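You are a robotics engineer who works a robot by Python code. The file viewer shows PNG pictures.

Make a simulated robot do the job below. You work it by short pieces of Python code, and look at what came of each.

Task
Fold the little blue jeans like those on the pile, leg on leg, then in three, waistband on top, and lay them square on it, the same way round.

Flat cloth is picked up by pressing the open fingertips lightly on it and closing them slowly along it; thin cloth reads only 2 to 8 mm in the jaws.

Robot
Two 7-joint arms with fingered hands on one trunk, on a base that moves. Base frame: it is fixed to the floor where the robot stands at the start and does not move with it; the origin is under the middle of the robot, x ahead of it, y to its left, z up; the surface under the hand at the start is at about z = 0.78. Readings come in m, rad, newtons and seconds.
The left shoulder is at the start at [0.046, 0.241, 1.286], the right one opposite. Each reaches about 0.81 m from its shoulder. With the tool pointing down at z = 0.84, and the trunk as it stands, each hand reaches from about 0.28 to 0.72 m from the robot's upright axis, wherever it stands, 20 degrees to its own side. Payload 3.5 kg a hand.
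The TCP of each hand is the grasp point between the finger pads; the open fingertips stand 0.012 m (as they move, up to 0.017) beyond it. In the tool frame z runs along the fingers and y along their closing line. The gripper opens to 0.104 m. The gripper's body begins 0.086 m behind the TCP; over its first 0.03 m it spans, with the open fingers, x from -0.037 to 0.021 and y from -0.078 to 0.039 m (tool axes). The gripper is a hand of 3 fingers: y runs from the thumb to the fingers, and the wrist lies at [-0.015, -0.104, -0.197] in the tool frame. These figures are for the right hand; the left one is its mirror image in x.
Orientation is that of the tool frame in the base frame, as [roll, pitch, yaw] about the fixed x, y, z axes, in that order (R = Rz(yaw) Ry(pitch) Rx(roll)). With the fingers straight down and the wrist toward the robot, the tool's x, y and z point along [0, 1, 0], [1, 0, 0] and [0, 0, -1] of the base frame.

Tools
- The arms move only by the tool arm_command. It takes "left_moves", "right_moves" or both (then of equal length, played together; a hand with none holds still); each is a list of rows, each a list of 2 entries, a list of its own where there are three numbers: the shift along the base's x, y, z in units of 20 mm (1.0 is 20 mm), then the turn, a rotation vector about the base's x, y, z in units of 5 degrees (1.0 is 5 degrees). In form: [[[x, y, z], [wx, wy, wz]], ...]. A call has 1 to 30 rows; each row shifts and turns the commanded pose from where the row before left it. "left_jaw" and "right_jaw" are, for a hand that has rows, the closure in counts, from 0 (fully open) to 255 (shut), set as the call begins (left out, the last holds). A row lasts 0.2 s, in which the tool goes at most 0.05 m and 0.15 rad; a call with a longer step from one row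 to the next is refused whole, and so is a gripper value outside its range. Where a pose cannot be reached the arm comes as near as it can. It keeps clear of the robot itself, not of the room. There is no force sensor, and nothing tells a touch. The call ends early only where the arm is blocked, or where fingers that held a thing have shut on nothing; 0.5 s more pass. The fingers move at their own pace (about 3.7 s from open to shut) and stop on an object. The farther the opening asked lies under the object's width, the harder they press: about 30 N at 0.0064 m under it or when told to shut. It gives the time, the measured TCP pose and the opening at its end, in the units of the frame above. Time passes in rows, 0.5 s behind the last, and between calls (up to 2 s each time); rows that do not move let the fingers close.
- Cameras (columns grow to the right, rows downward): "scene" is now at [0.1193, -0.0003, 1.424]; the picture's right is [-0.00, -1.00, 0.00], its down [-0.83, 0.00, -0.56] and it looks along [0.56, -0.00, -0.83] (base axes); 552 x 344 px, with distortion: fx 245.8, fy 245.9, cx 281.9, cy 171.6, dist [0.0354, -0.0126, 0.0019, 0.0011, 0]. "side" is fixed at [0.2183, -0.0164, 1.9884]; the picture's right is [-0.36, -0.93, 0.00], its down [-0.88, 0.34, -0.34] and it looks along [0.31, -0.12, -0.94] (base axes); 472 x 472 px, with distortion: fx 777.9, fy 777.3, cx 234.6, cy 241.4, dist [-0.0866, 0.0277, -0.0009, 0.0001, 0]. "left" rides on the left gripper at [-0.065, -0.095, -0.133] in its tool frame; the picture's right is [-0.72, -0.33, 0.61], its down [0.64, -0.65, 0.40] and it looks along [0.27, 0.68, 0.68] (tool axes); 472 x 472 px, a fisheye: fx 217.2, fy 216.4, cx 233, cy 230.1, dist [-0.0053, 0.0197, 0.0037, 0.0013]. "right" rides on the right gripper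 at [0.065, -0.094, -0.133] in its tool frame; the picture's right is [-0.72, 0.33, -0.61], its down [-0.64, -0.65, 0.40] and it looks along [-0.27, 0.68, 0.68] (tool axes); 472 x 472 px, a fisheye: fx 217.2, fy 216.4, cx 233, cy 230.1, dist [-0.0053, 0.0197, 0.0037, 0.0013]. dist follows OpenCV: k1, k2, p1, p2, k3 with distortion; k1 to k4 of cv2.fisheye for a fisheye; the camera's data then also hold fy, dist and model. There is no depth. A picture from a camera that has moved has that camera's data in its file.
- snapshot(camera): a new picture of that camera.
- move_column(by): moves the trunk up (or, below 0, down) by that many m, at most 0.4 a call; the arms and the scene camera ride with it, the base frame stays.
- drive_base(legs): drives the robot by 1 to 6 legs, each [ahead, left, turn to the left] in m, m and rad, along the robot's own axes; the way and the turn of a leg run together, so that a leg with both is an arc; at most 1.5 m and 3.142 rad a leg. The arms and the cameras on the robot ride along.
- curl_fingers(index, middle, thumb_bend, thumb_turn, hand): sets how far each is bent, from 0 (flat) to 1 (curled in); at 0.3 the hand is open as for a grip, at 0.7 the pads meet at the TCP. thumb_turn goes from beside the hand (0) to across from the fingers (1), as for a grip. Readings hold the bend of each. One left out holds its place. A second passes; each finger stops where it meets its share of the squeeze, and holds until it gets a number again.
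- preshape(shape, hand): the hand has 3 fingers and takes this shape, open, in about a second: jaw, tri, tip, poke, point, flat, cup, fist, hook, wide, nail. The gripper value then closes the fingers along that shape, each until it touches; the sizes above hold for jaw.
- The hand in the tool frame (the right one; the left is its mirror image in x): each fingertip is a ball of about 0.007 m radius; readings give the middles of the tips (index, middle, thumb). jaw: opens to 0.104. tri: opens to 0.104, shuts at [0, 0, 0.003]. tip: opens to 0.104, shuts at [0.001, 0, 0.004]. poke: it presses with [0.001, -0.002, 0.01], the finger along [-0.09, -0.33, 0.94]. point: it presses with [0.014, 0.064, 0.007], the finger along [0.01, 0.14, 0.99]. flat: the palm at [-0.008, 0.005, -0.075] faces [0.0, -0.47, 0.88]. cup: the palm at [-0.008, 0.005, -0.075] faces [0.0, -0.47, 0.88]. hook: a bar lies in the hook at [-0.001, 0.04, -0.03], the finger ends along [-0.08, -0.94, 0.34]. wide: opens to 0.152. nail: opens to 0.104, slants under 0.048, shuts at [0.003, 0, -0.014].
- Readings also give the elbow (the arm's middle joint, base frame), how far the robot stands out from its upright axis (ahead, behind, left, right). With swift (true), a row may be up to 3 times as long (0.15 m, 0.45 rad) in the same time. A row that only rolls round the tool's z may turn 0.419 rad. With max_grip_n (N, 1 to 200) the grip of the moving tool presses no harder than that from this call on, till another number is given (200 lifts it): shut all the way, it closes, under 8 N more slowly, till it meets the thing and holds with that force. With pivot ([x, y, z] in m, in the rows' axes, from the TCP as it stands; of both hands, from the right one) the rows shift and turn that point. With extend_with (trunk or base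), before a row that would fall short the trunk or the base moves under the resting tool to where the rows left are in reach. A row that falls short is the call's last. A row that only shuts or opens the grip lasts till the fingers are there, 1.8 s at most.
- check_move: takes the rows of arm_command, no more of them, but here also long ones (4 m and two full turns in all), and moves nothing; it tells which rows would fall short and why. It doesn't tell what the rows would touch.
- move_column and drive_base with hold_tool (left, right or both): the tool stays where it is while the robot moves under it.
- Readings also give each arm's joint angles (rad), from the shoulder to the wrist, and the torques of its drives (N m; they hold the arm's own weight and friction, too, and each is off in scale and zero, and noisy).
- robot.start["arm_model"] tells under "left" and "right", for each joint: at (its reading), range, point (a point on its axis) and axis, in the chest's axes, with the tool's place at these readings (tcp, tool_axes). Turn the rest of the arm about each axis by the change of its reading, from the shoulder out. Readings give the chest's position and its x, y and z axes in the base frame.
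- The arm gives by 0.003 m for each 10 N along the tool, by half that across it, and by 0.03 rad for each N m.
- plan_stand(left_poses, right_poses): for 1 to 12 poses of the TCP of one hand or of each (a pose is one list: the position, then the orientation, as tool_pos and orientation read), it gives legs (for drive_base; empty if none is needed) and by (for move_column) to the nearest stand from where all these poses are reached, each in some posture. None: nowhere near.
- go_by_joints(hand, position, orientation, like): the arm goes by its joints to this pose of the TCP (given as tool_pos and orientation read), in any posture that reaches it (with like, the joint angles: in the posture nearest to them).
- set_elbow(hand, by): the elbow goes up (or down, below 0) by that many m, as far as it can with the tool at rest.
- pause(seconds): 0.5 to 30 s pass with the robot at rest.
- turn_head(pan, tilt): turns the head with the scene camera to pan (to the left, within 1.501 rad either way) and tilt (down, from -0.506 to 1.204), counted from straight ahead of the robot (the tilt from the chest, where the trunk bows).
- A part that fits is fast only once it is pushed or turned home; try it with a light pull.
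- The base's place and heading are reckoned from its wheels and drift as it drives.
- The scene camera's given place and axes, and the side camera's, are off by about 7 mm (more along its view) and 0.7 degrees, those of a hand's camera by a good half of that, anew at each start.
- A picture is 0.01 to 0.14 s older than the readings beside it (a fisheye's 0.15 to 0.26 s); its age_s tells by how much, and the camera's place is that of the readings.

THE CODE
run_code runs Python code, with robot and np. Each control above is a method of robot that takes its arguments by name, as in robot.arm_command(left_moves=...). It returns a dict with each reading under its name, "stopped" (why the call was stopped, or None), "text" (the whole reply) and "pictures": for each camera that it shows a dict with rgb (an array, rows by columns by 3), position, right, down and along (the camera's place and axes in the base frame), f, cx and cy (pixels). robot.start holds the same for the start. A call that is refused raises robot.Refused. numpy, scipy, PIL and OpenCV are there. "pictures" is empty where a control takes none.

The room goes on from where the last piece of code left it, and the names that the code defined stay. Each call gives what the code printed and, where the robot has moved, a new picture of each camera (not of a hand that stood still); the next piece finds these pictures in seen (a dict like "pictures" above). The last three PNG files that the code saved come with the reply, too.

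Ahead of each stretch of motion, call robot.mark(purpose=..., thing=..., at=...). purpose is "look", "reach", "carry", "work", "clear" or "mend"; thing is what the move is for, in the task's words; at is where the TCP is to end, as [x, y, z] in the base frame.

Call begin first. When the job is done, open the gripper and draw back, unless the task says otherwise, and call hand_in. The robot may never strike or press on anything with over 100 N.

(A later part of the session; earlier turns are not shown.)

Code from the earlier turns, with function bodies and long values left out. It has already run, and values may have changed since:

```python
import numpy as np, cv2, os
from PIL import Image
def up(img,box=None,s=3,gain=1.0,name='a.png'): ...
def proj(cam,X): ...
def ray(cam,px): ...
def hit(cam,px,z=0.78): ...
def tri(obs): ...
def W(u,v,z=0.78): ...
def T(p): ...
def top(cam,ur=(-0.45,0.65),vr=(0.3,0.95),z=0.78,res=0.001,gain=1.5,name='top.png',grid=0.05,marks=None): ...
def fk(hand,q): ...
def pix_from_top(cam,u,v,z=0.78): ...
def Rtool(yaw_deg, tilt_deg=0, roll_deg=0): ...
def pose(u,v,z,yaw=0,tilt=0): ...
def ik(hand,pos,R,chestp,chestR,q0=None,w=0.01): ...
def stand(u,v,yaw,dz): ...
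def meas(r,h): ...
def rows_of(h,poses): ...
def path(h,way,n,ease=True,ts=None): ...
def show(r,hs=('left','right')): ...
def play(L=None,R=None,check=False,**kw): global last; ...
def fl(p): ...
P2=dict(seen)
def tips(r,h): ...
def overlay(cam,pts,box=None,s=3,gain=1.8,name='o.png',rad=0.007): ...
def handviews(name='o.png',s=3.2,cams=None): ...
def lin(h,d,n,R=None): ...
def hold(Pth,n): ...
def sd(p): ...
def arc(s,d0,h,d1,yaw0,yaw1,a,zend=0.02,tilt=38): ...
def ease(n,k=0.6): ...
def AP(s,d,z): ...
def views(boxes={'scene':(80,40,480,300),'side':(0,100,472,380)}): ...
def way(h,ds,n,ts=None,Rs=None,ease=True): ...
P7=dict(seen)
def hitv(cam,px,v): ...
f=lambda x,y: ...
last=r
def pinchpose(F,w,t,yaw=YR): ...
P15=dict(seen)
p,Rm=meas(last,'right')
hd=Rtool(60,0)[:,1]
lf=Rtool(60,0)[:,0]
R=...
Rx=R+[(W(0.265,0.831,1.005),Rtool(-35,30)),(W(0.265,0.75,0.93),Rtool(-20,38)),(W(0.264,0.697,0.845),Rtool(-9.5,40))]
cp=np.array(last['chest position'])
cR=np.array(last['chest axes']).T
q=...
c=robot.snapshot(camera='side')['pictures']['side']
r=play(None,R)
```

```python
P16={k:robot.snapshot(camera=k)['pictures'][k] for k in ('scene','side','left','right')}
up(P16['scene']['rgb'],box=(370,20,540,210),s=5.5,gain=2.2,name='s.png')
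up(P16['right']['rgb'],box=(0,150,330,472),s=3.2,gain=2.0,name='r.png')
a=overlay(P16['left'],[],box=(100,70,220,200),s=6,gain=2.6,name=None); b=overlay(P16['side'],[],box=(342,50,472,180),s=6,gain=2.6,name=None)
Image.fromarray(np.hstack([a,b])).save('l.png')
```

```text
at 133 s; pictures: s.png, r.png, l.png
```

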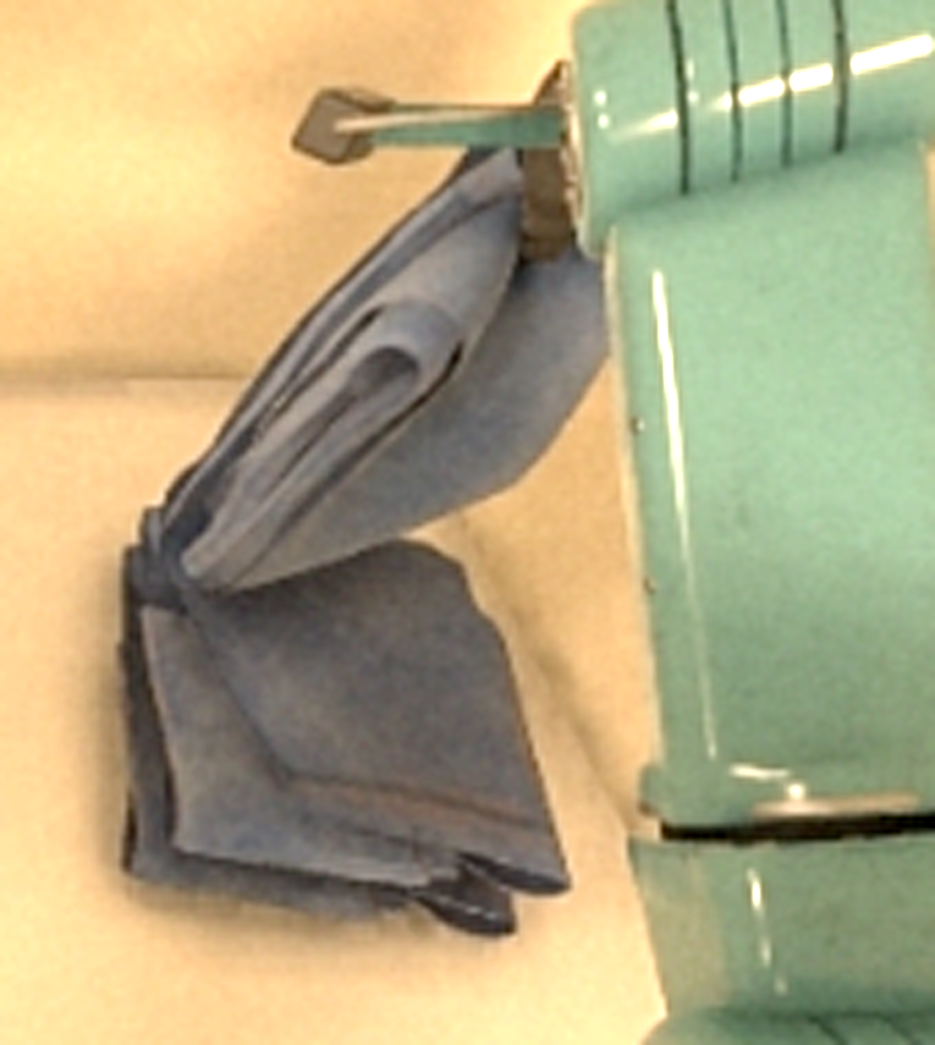

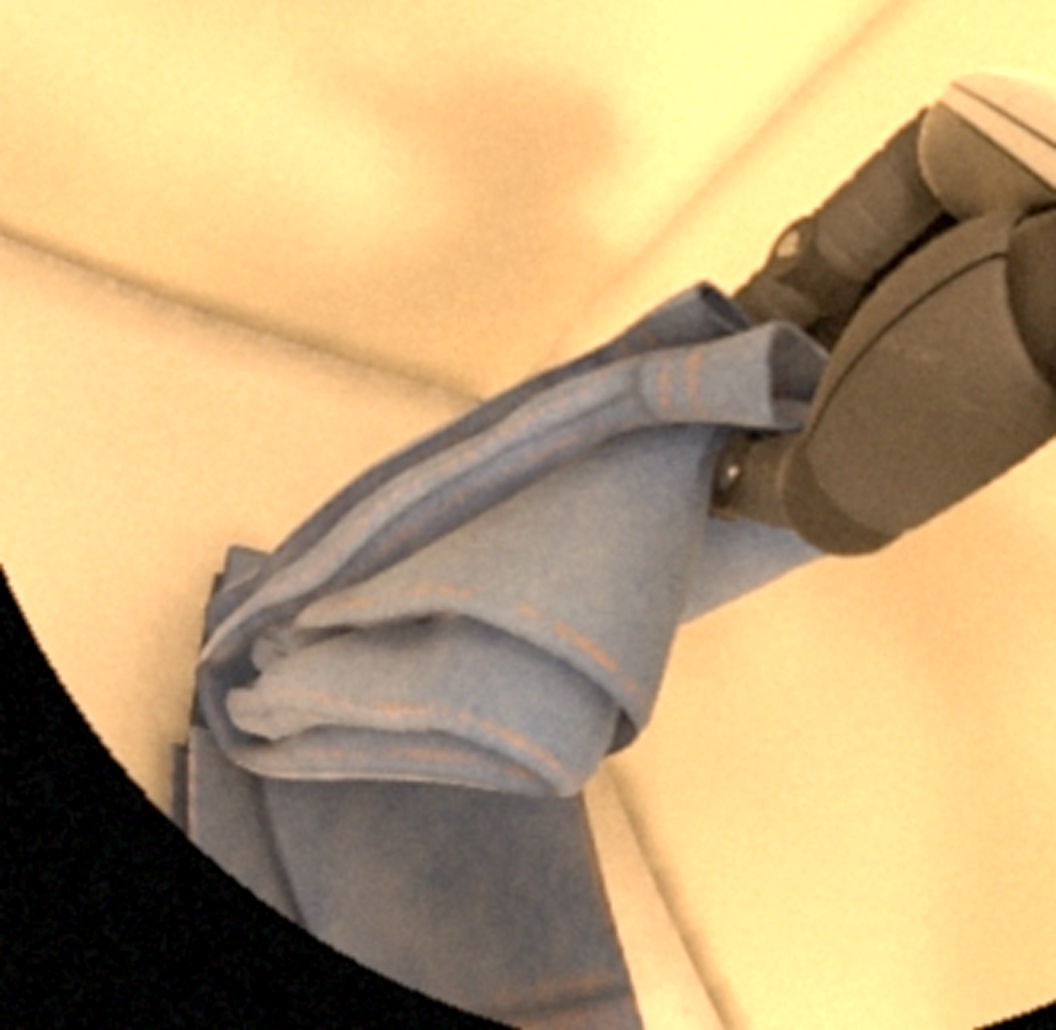

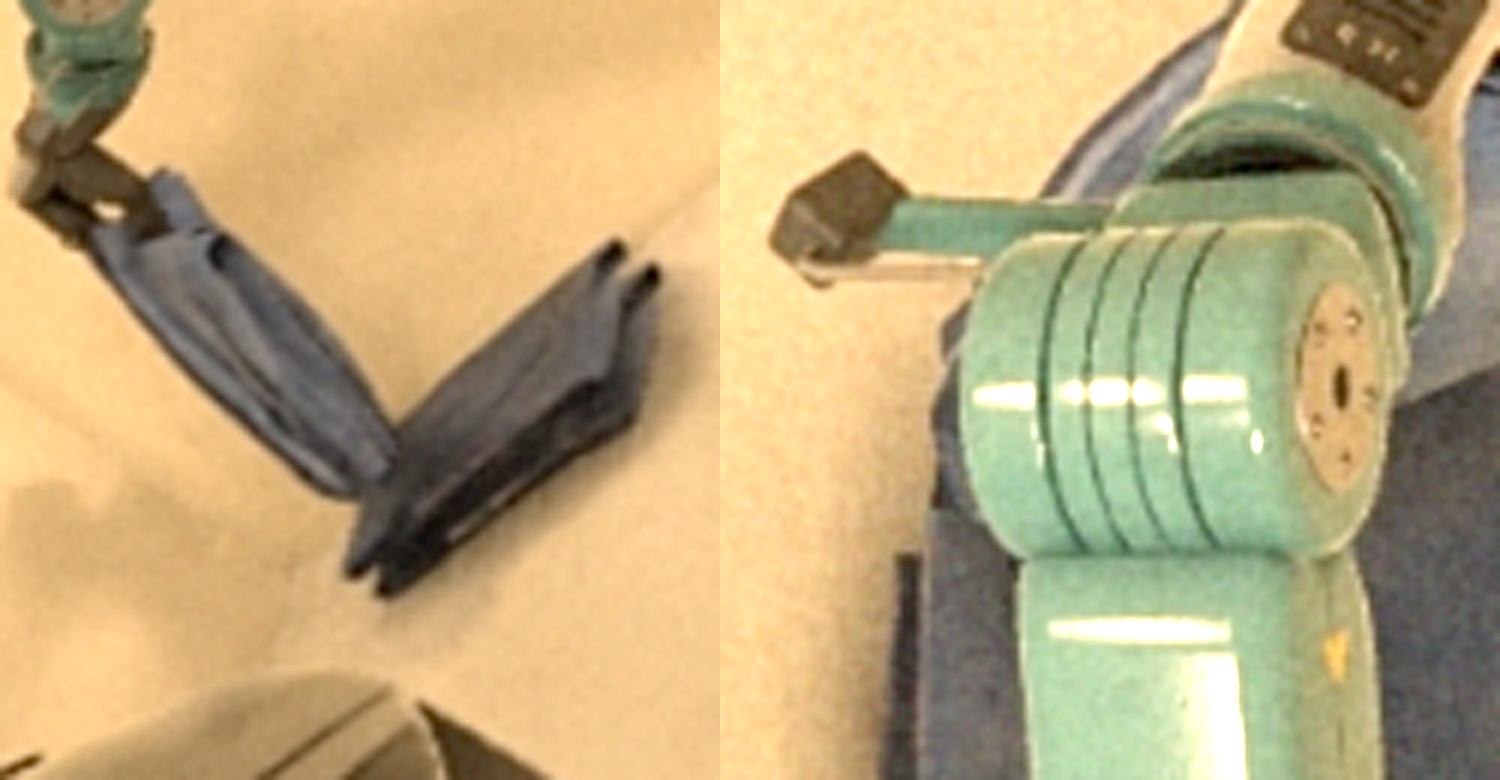

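```python
p,Rm=meas(last,'right')
X,e=tri([(P16['scene'],(402.5,125.5)),(P16['right'],(66,372)),(P16['left'],(159.5,151))]); print('B outer',np.round(T(X),3),e)
for z in (0.84,0.86,0.88,0.90):
    print(z,[np.round(T(hit(P16['scene'],px,z))[:2],3) for px in [(404,127.5),(434,119.5),(464,106.5)]],[np.round(T(hit(P16['side'],px,z))[:2],3) for px in [(455,116),(471,110)]], np.round(T(hit(P16['left'],(166,144),z))[:2],3))
c={k:robot.snapshot(camera=k)['pictures'][k] for k in ('scene','right')}
up(c['scene']['rgb'],box=(370,20,540,210),s=5.5,gain=2.2,name='s.png')
```

```text
B outer [0.175 0.808 0.859] [array([-4.1, -4. ]), array([ 4.4, -1.6]), array([ 3.8, -2.2])]
0.84 [array([0.197, 0.803]), array([0.293, 0.836]), array([0.402, 0.894])] [array([0.306, 0.843]), array([0.334, 0.854])] [0.258 0.829]
0.86 [array([0.184, 0.783]), array([0.276, 0.815]), array([0.381, 0.871])] [array([0.299, 0.832]), array([0.327, 0.843])] [0.191 0.795]
0.88 [array([0.171, 0.763]), array([0.259, 0.794]), array([0.36 , 0.847])] [array([0.293, 0.821]), array([0.32 , 0.832])] [0.124 0.76 ]
0.9 [array([0.157, 0.744]), array([0.242, 0.773]), array([0.339, 0.824])] [array([0.287, 0.81 ]), array([0.314, 0.821])] [0.056 0.725]
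at 136 s; pictures: s.png
```

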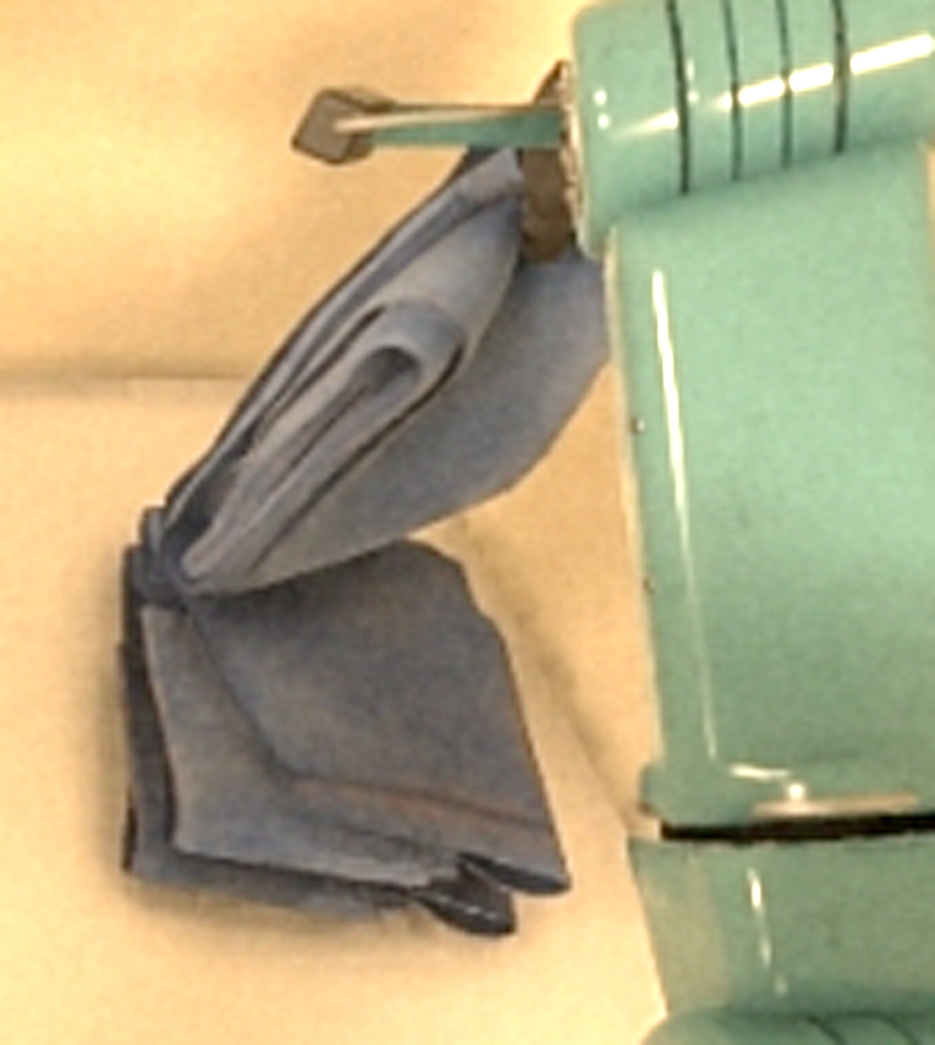

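```python
R=path('right',[(W(0.262,0.872,1.035),Rtool(-56,30))],9)
print(robot.check_move(right_moves=rows_of('right',R))['text'])
r=play(None,R); print(r['stands out'])
P17={k:robot.snapshot(camera=k)['pictures'][k] for k in ('scene','side','left','right')}
up(P17['scene']['rgb'],box=(370,20,540,210),s=5.5,gain=2.2,name='s.png')
up(P17['right']['rgb'],box=(0,150,330,472),s=3.2,gain=2.0,name='r.png')
a=overlay(P17['left'],[],box=(100,70,220,200),s=6,gain=2.6,name=None); b=overlay(P17['side'],[],box=(342,20,472,150),s=6,gain=2.6,name=None)
Image.fromarray(np.hstack([a,b])).save('l.png')
```

```text
every row is in reach
right fingertips at the last pose, as now bent (base frame): [[0.723, -0.558, 1.032], [0.707, -0.57, 1.032], [0.701, -0.547, 1.024]]
t 140.1 stopped None
right uvz [0.2605 0.8727 1.0348] err [-0.0015  0.0006 -0.0002] rot [-0.002  0.003 -0.001] w 0.0 elbow [0.13 0.48 1.09]
   tips [[0.2549, 0.8762, 1.031], [0.2723, 0.8667, 1.0324], [0.2555, 0.8513, 1.0244]] tipz [0.002, 0.0053, 0.0011]
   tq [19.19, 1.08, 0.54, 6.3, -0.96, 0.49, 0.15] q [1.131, 0.168, -0.232, 0.902, -0.705, -1.276, 1.059] bend [0.72, 0.7, 0.62, 1.0]
[0.73, 0.24, 0.59, 0.45]
at 141 s; pictures: scene, right, side, s.png, r.png, l.png
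```

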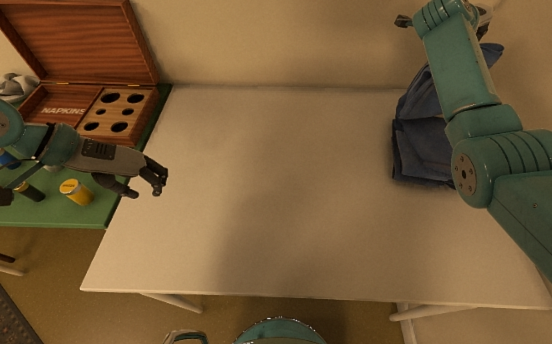

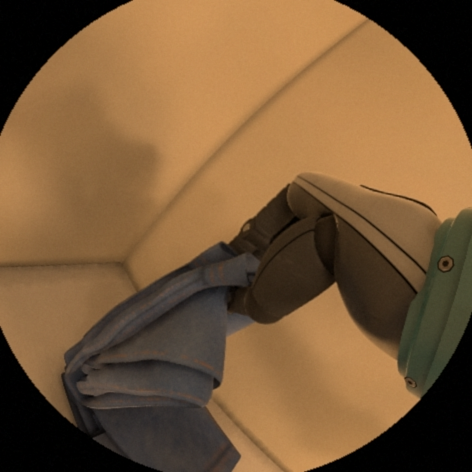

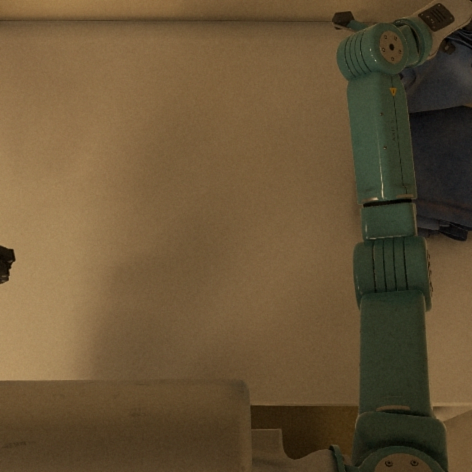

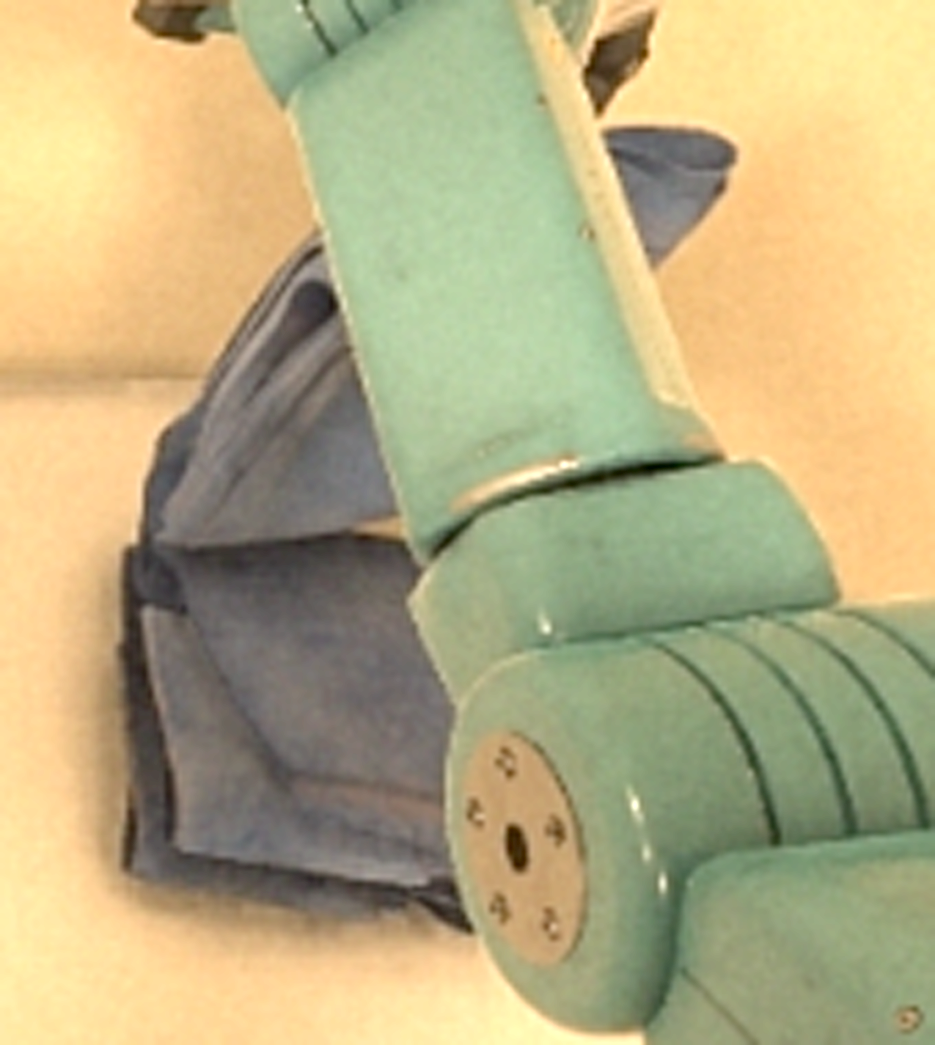

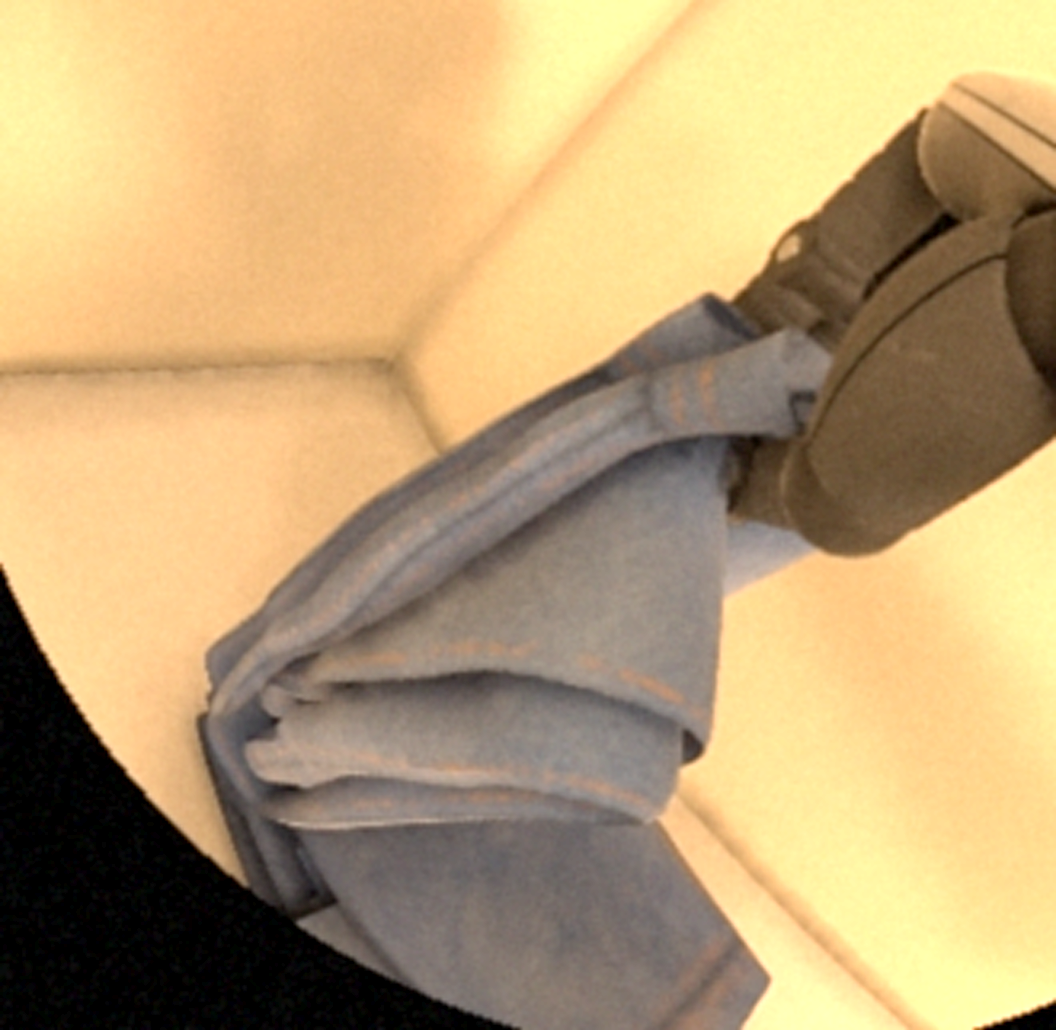

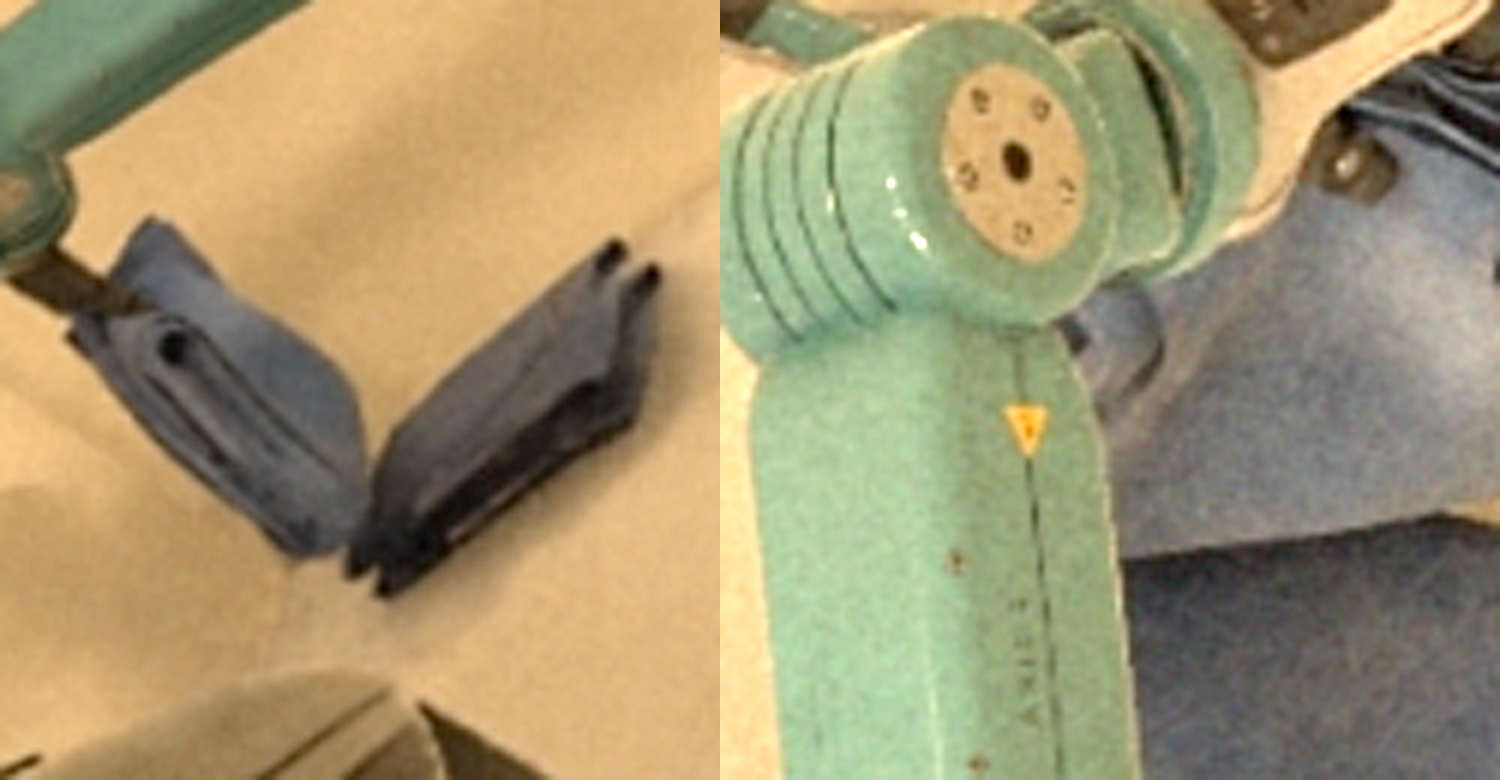

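```python
X,e=tri([(P17['scene'],(397.5,118)),(P17['right'],(68,378)),(P17['left'],(154,161))]); print('B outer',np.round(T(X),3),e)
R=path('right',[(W(0.268,0.884,1.008),Rtool(-56,30)),(W(0.268,0.84,0.985),Rtool(-50,33)),(W(0.266,0.765,0.932),Rtool(-34,38))],14)
print(robot.check_move(right_moves=rows_of('right',R))['text'])
r=play(None,R); print(r['stands out'])
def pileviews():
    c={k:robot.snapshot(camera=k)['pictures'][k] for k in ('scene','side','left','right')}
    up(c['scene']['rgb'],box=(370,50,520,210),s=6,gain=2.2,name='s.png')
    up(c['right']['rgb'],box=(0,150,360,472),s=3,gain=2.0,name='r.png')
    a=overlay(c['left'],[],box=(110,70,230,200),s=6,gain=2.6,name=None); b=overlay(c['side'],[],box=(342,60,472,255),s=4,gain=2.6,name=None)
    Image.fromarray(np.hstack([a,b])).save('l.png'); return c
P18=pileviews()
```

```text
B outer [0.189 0.872 0.835] [array([-2.6, -5.8]), array([8.4, 3.1]), array([3.6, 0.2])]
every row is in reach
right fingertips at the last pose, as now bent (base frame): [[0.62, -0.52, 0.928], [0.61, -0.538, 0.93], [0.595, -0.521, 0.919]]
t 145.8 stopped None
right uvz [0.2648 0.7658 0.9314] err [-0.0012  0.0007 -0.0006] rot [-0.006  0.004  0.002] w 0.0 elbow [0.22 0.32 0.97]
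   tips [[0.2596, 0.7685, 0.9278], [0.2777, 0.7653, 0.9299], [0.2673, 0.7461, 0.918]] tipz [0.0025, 0.0053, 0.0015]
   tq [10.72, 5.62, 3.25, 5.48, -0.57, 0.6, 0.08] q [0.398, 0.45, -0.188, 1.669, -0.515, -0.99, 1.011] bend [0.72, 0.7, 0.62, 1.0]
[0.62, 0.24, 0.59, 0.45]
at 146 s; pictures: scene, right, side, s.png, r.png, l.png
```

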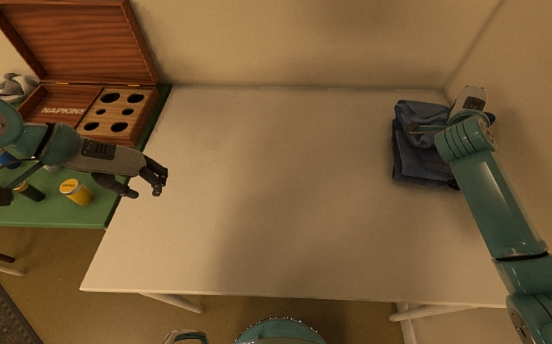

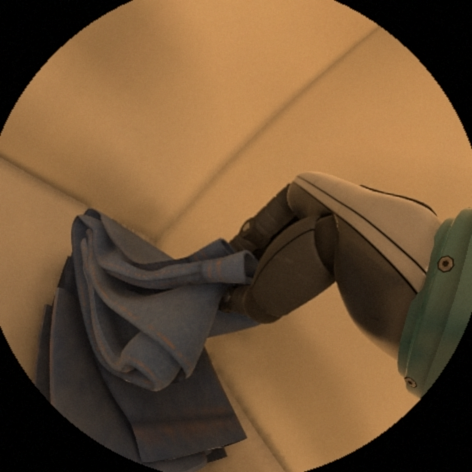

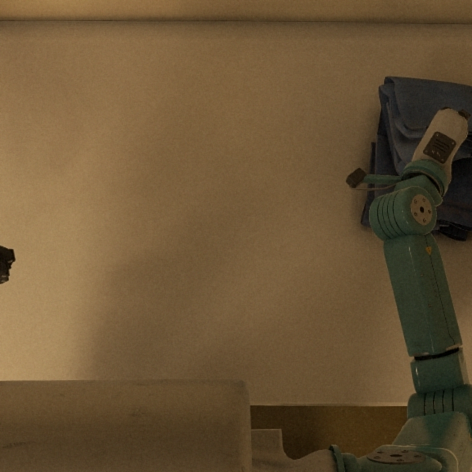

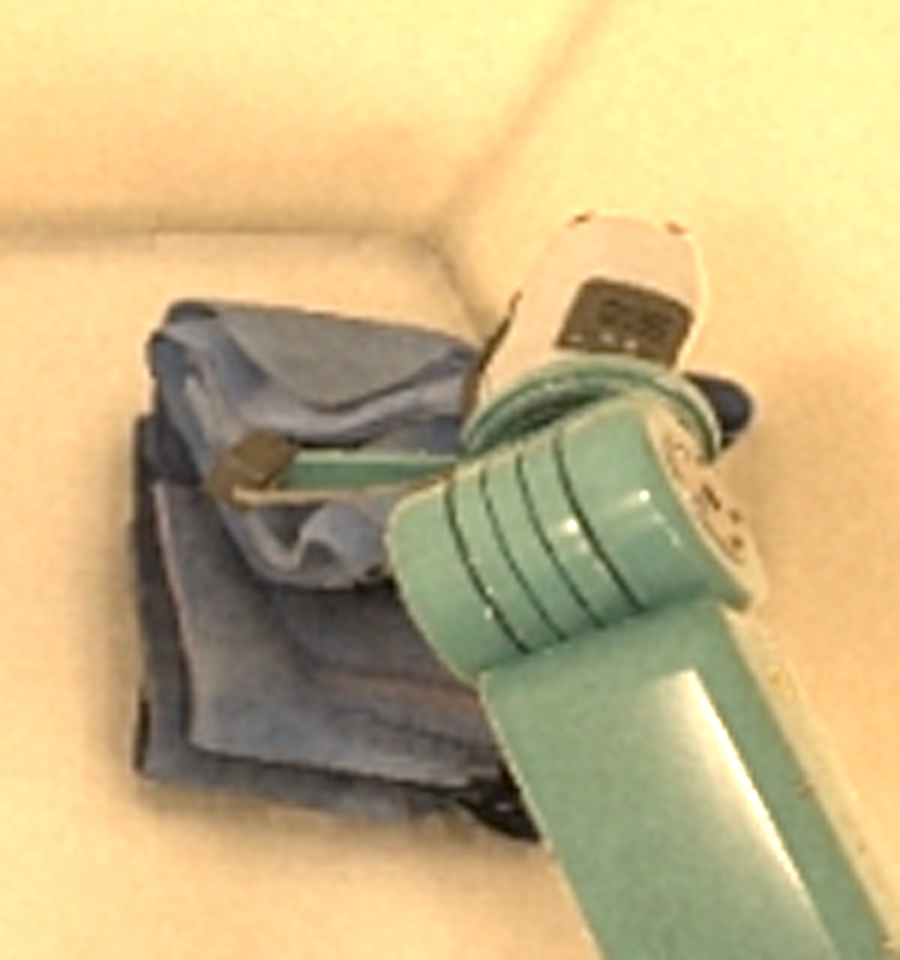

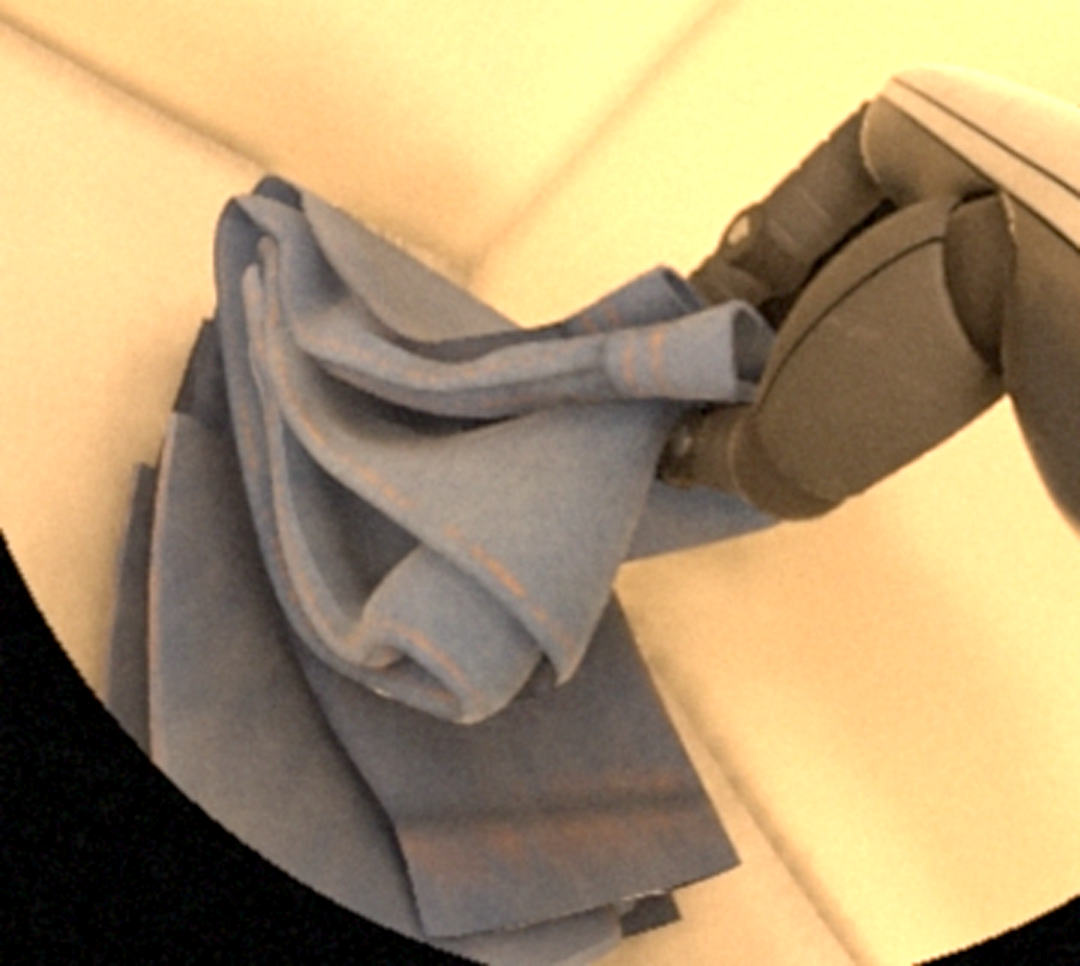

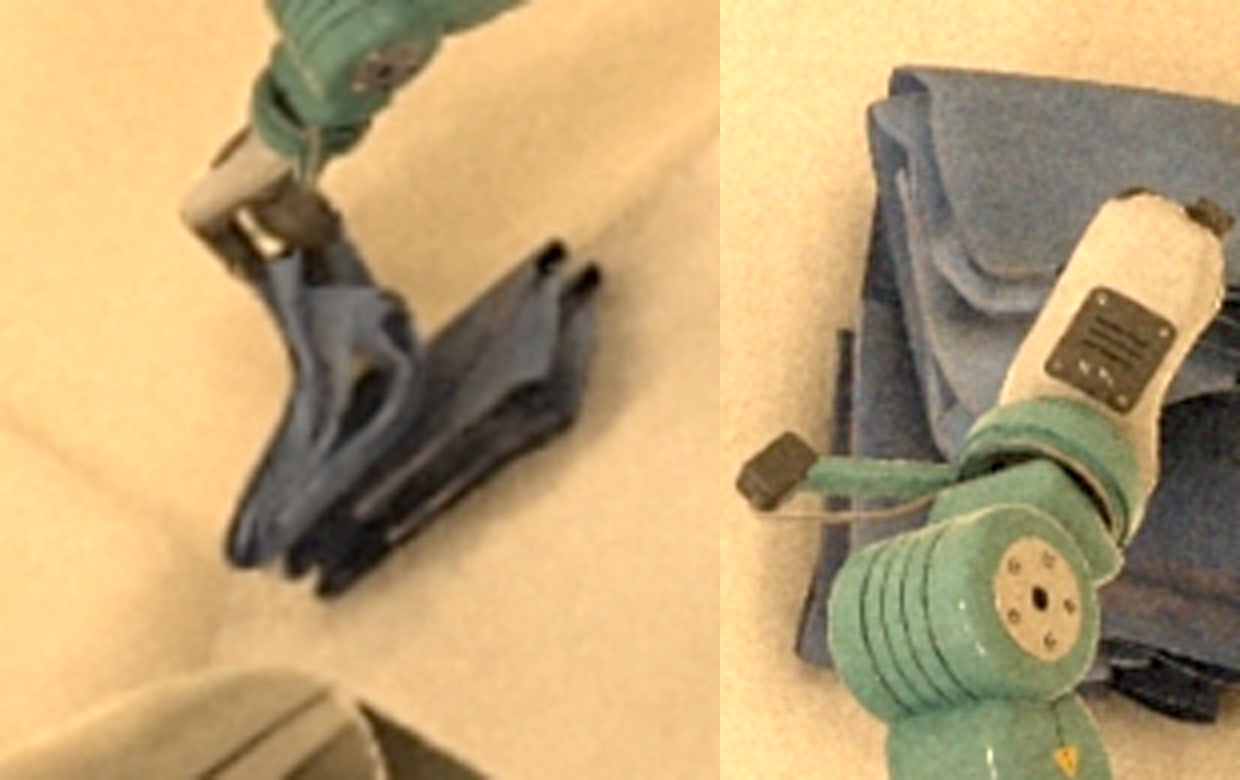

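```python
R=path('right',[(W(0.263,0.722,0.892),Rtool(-20,41)),(W(0.262,0.698,0.858),Rtool(-10,43))],9)
r=play(None,R); print(r['stands out'])
P19=pileviews()
```

```text
t 148.1 stopped None
right uvz [0.2622 0.6988 0.8614] err [0.0002 0.0008 0.0034] rot [ 0.003 -0.003  0.   ] w 0.0 elbow [0.26 0.21 0.97]
   tips [[0.2568, 0.7014, 0.8586], [0.2742, 0.7037, 0.8606], [0.2708, 0.6847, 0.8478]] tipz [0.0031, 0.0053, 0.0014]
   tq [1.45, 4.26, 0.51, 3.3, 0.31, 0.41, 0.11] q [-0.016, 0.592, -0.047, 1.691, -0.6, -0.319, 1.211] bend [0.71, 0.69, 0.62, 1.0]
[0.56, 0.24, 0.59, 0.47]
at 148 s; pictures: scene, right, side, s.png, r.png, l.png
```

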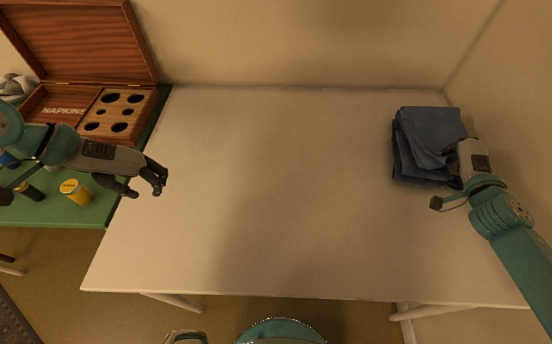

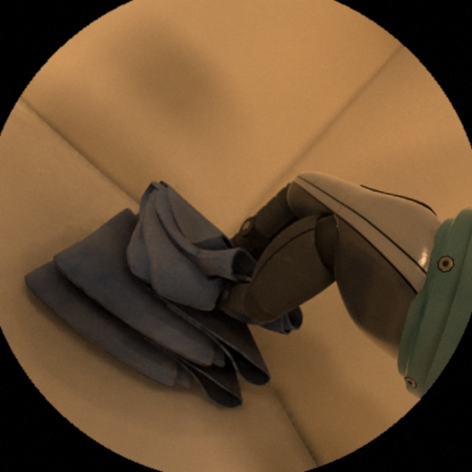

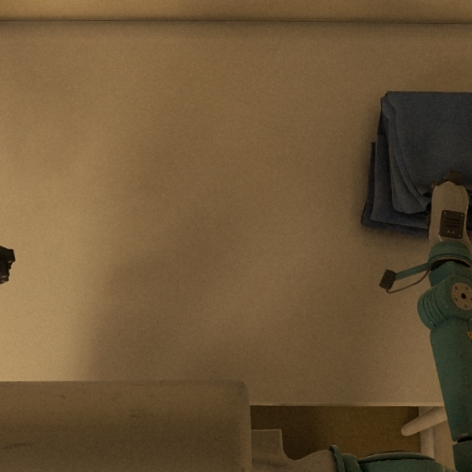

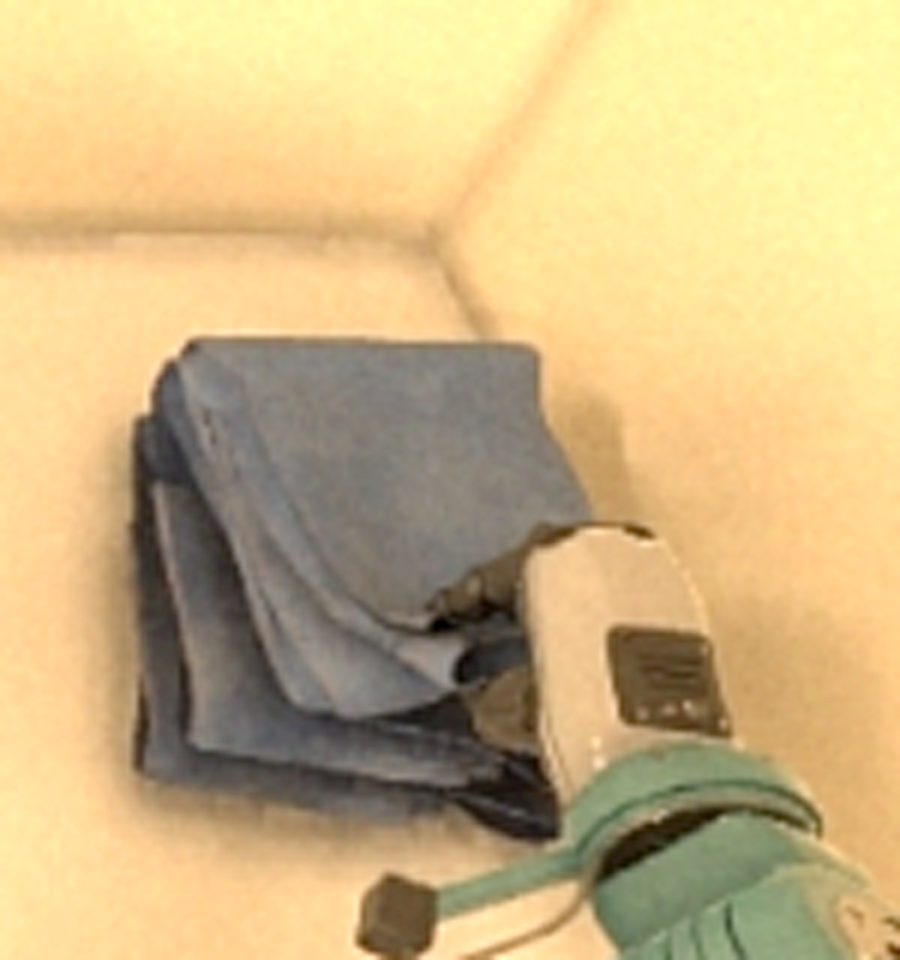

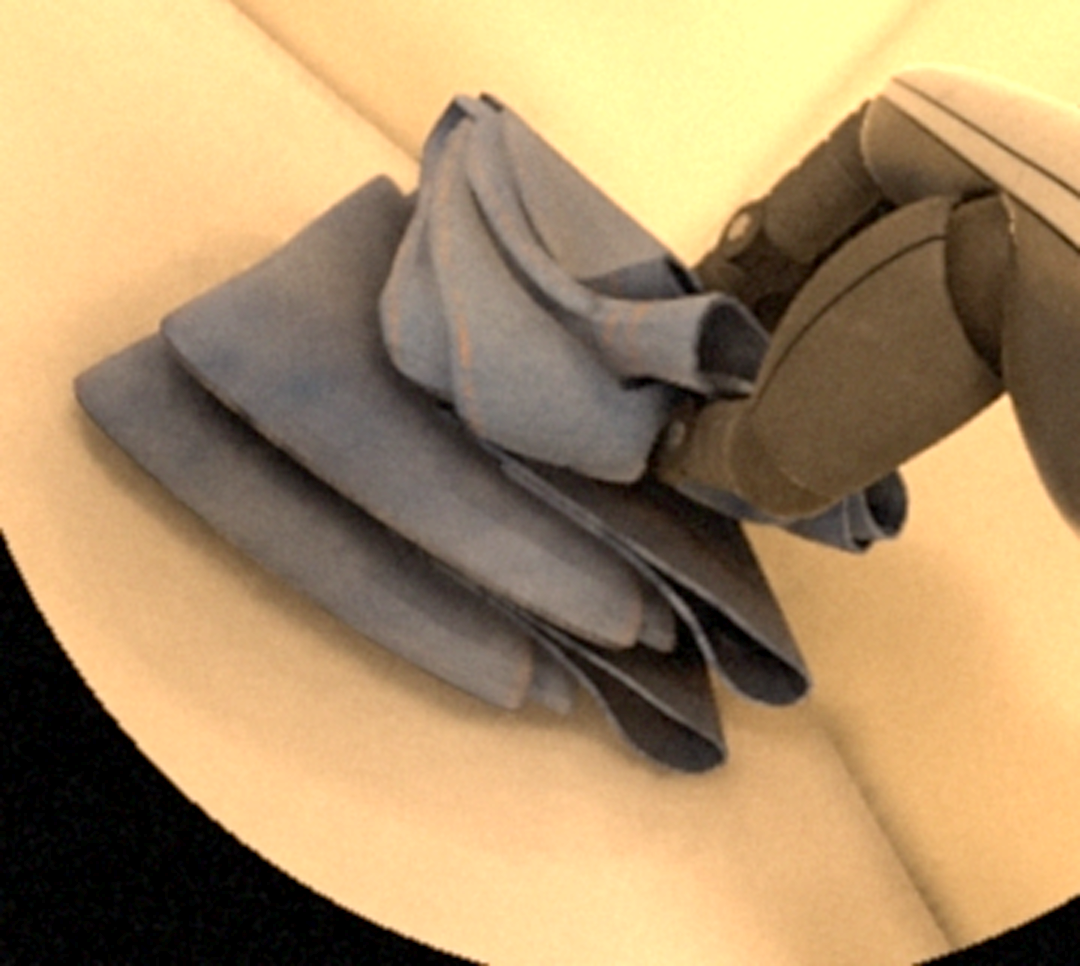

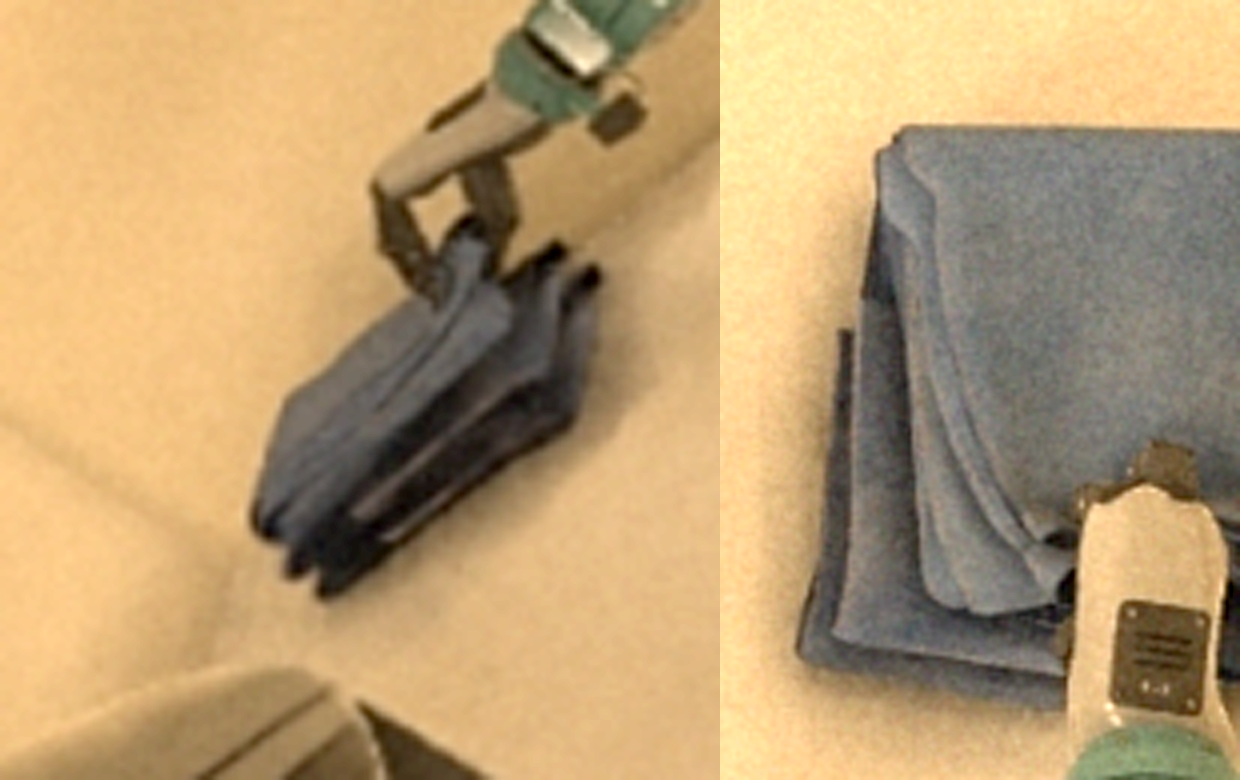

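```python
pile=[(0.16,0.66),(0.198,0.893),(0.362,0.865),(0.336,0.638)]
def pile_top(c,z=0.853,name='t.png'):
    k=dict(ur=(0.1,0.44),vr=(0.58,0.94),res=0.0005,z=z,grid=0.02)
    ims=[top(c['side'],name=None,gain=2.6,**k),top(c['scene'],name=None,gain=2.2,**k)]
    for im,pl in zip(ims,([(0.156,0.666),(0.194,0.898),(0.358,0.870),(0.332,0.645)],[(0.162,0.657),(0.204,0.890),(0.364,0.862),(0.336,0.633)])):
        pts=np.array([[(u-0.1)/0.0005,(0.94-v)/0.0005] for u,v in pl],np.int32); cv2.polylines(im,[pts],True,(255,0,0),1)
    Image.fromarray(np.hstack(ims)).save(name)
pile_top(P19)
X,e=tri([(P19['scene'],(401.5,106.3)),(P19['side'],(387,91.5)),(P19['right'],(162,181.5)),(P19['left'],(152,156))]); print(np.round(T(X),3),e)
X,e=tri([(P19['scene'],(459,107.5)),(P19['left'],(157,136.5))]); print(np.round(T(X),3),e)
up(P19['right']['rgb'],box=(100,160,320,350),s=5.5,gain=2.2,name='r.png')
```

```text
[0.189 0.867 0.868] [array([-2. , -1.4]), array([1.3, 2.7]), array([0.6, 1.9]), array([-0.4, -0.4])]
[0.369 0.877 0.859] [array([-0.4, -2.2]), array([ 1.4, -0.4])]
at 148 s; pictures: t.png, r.png
```

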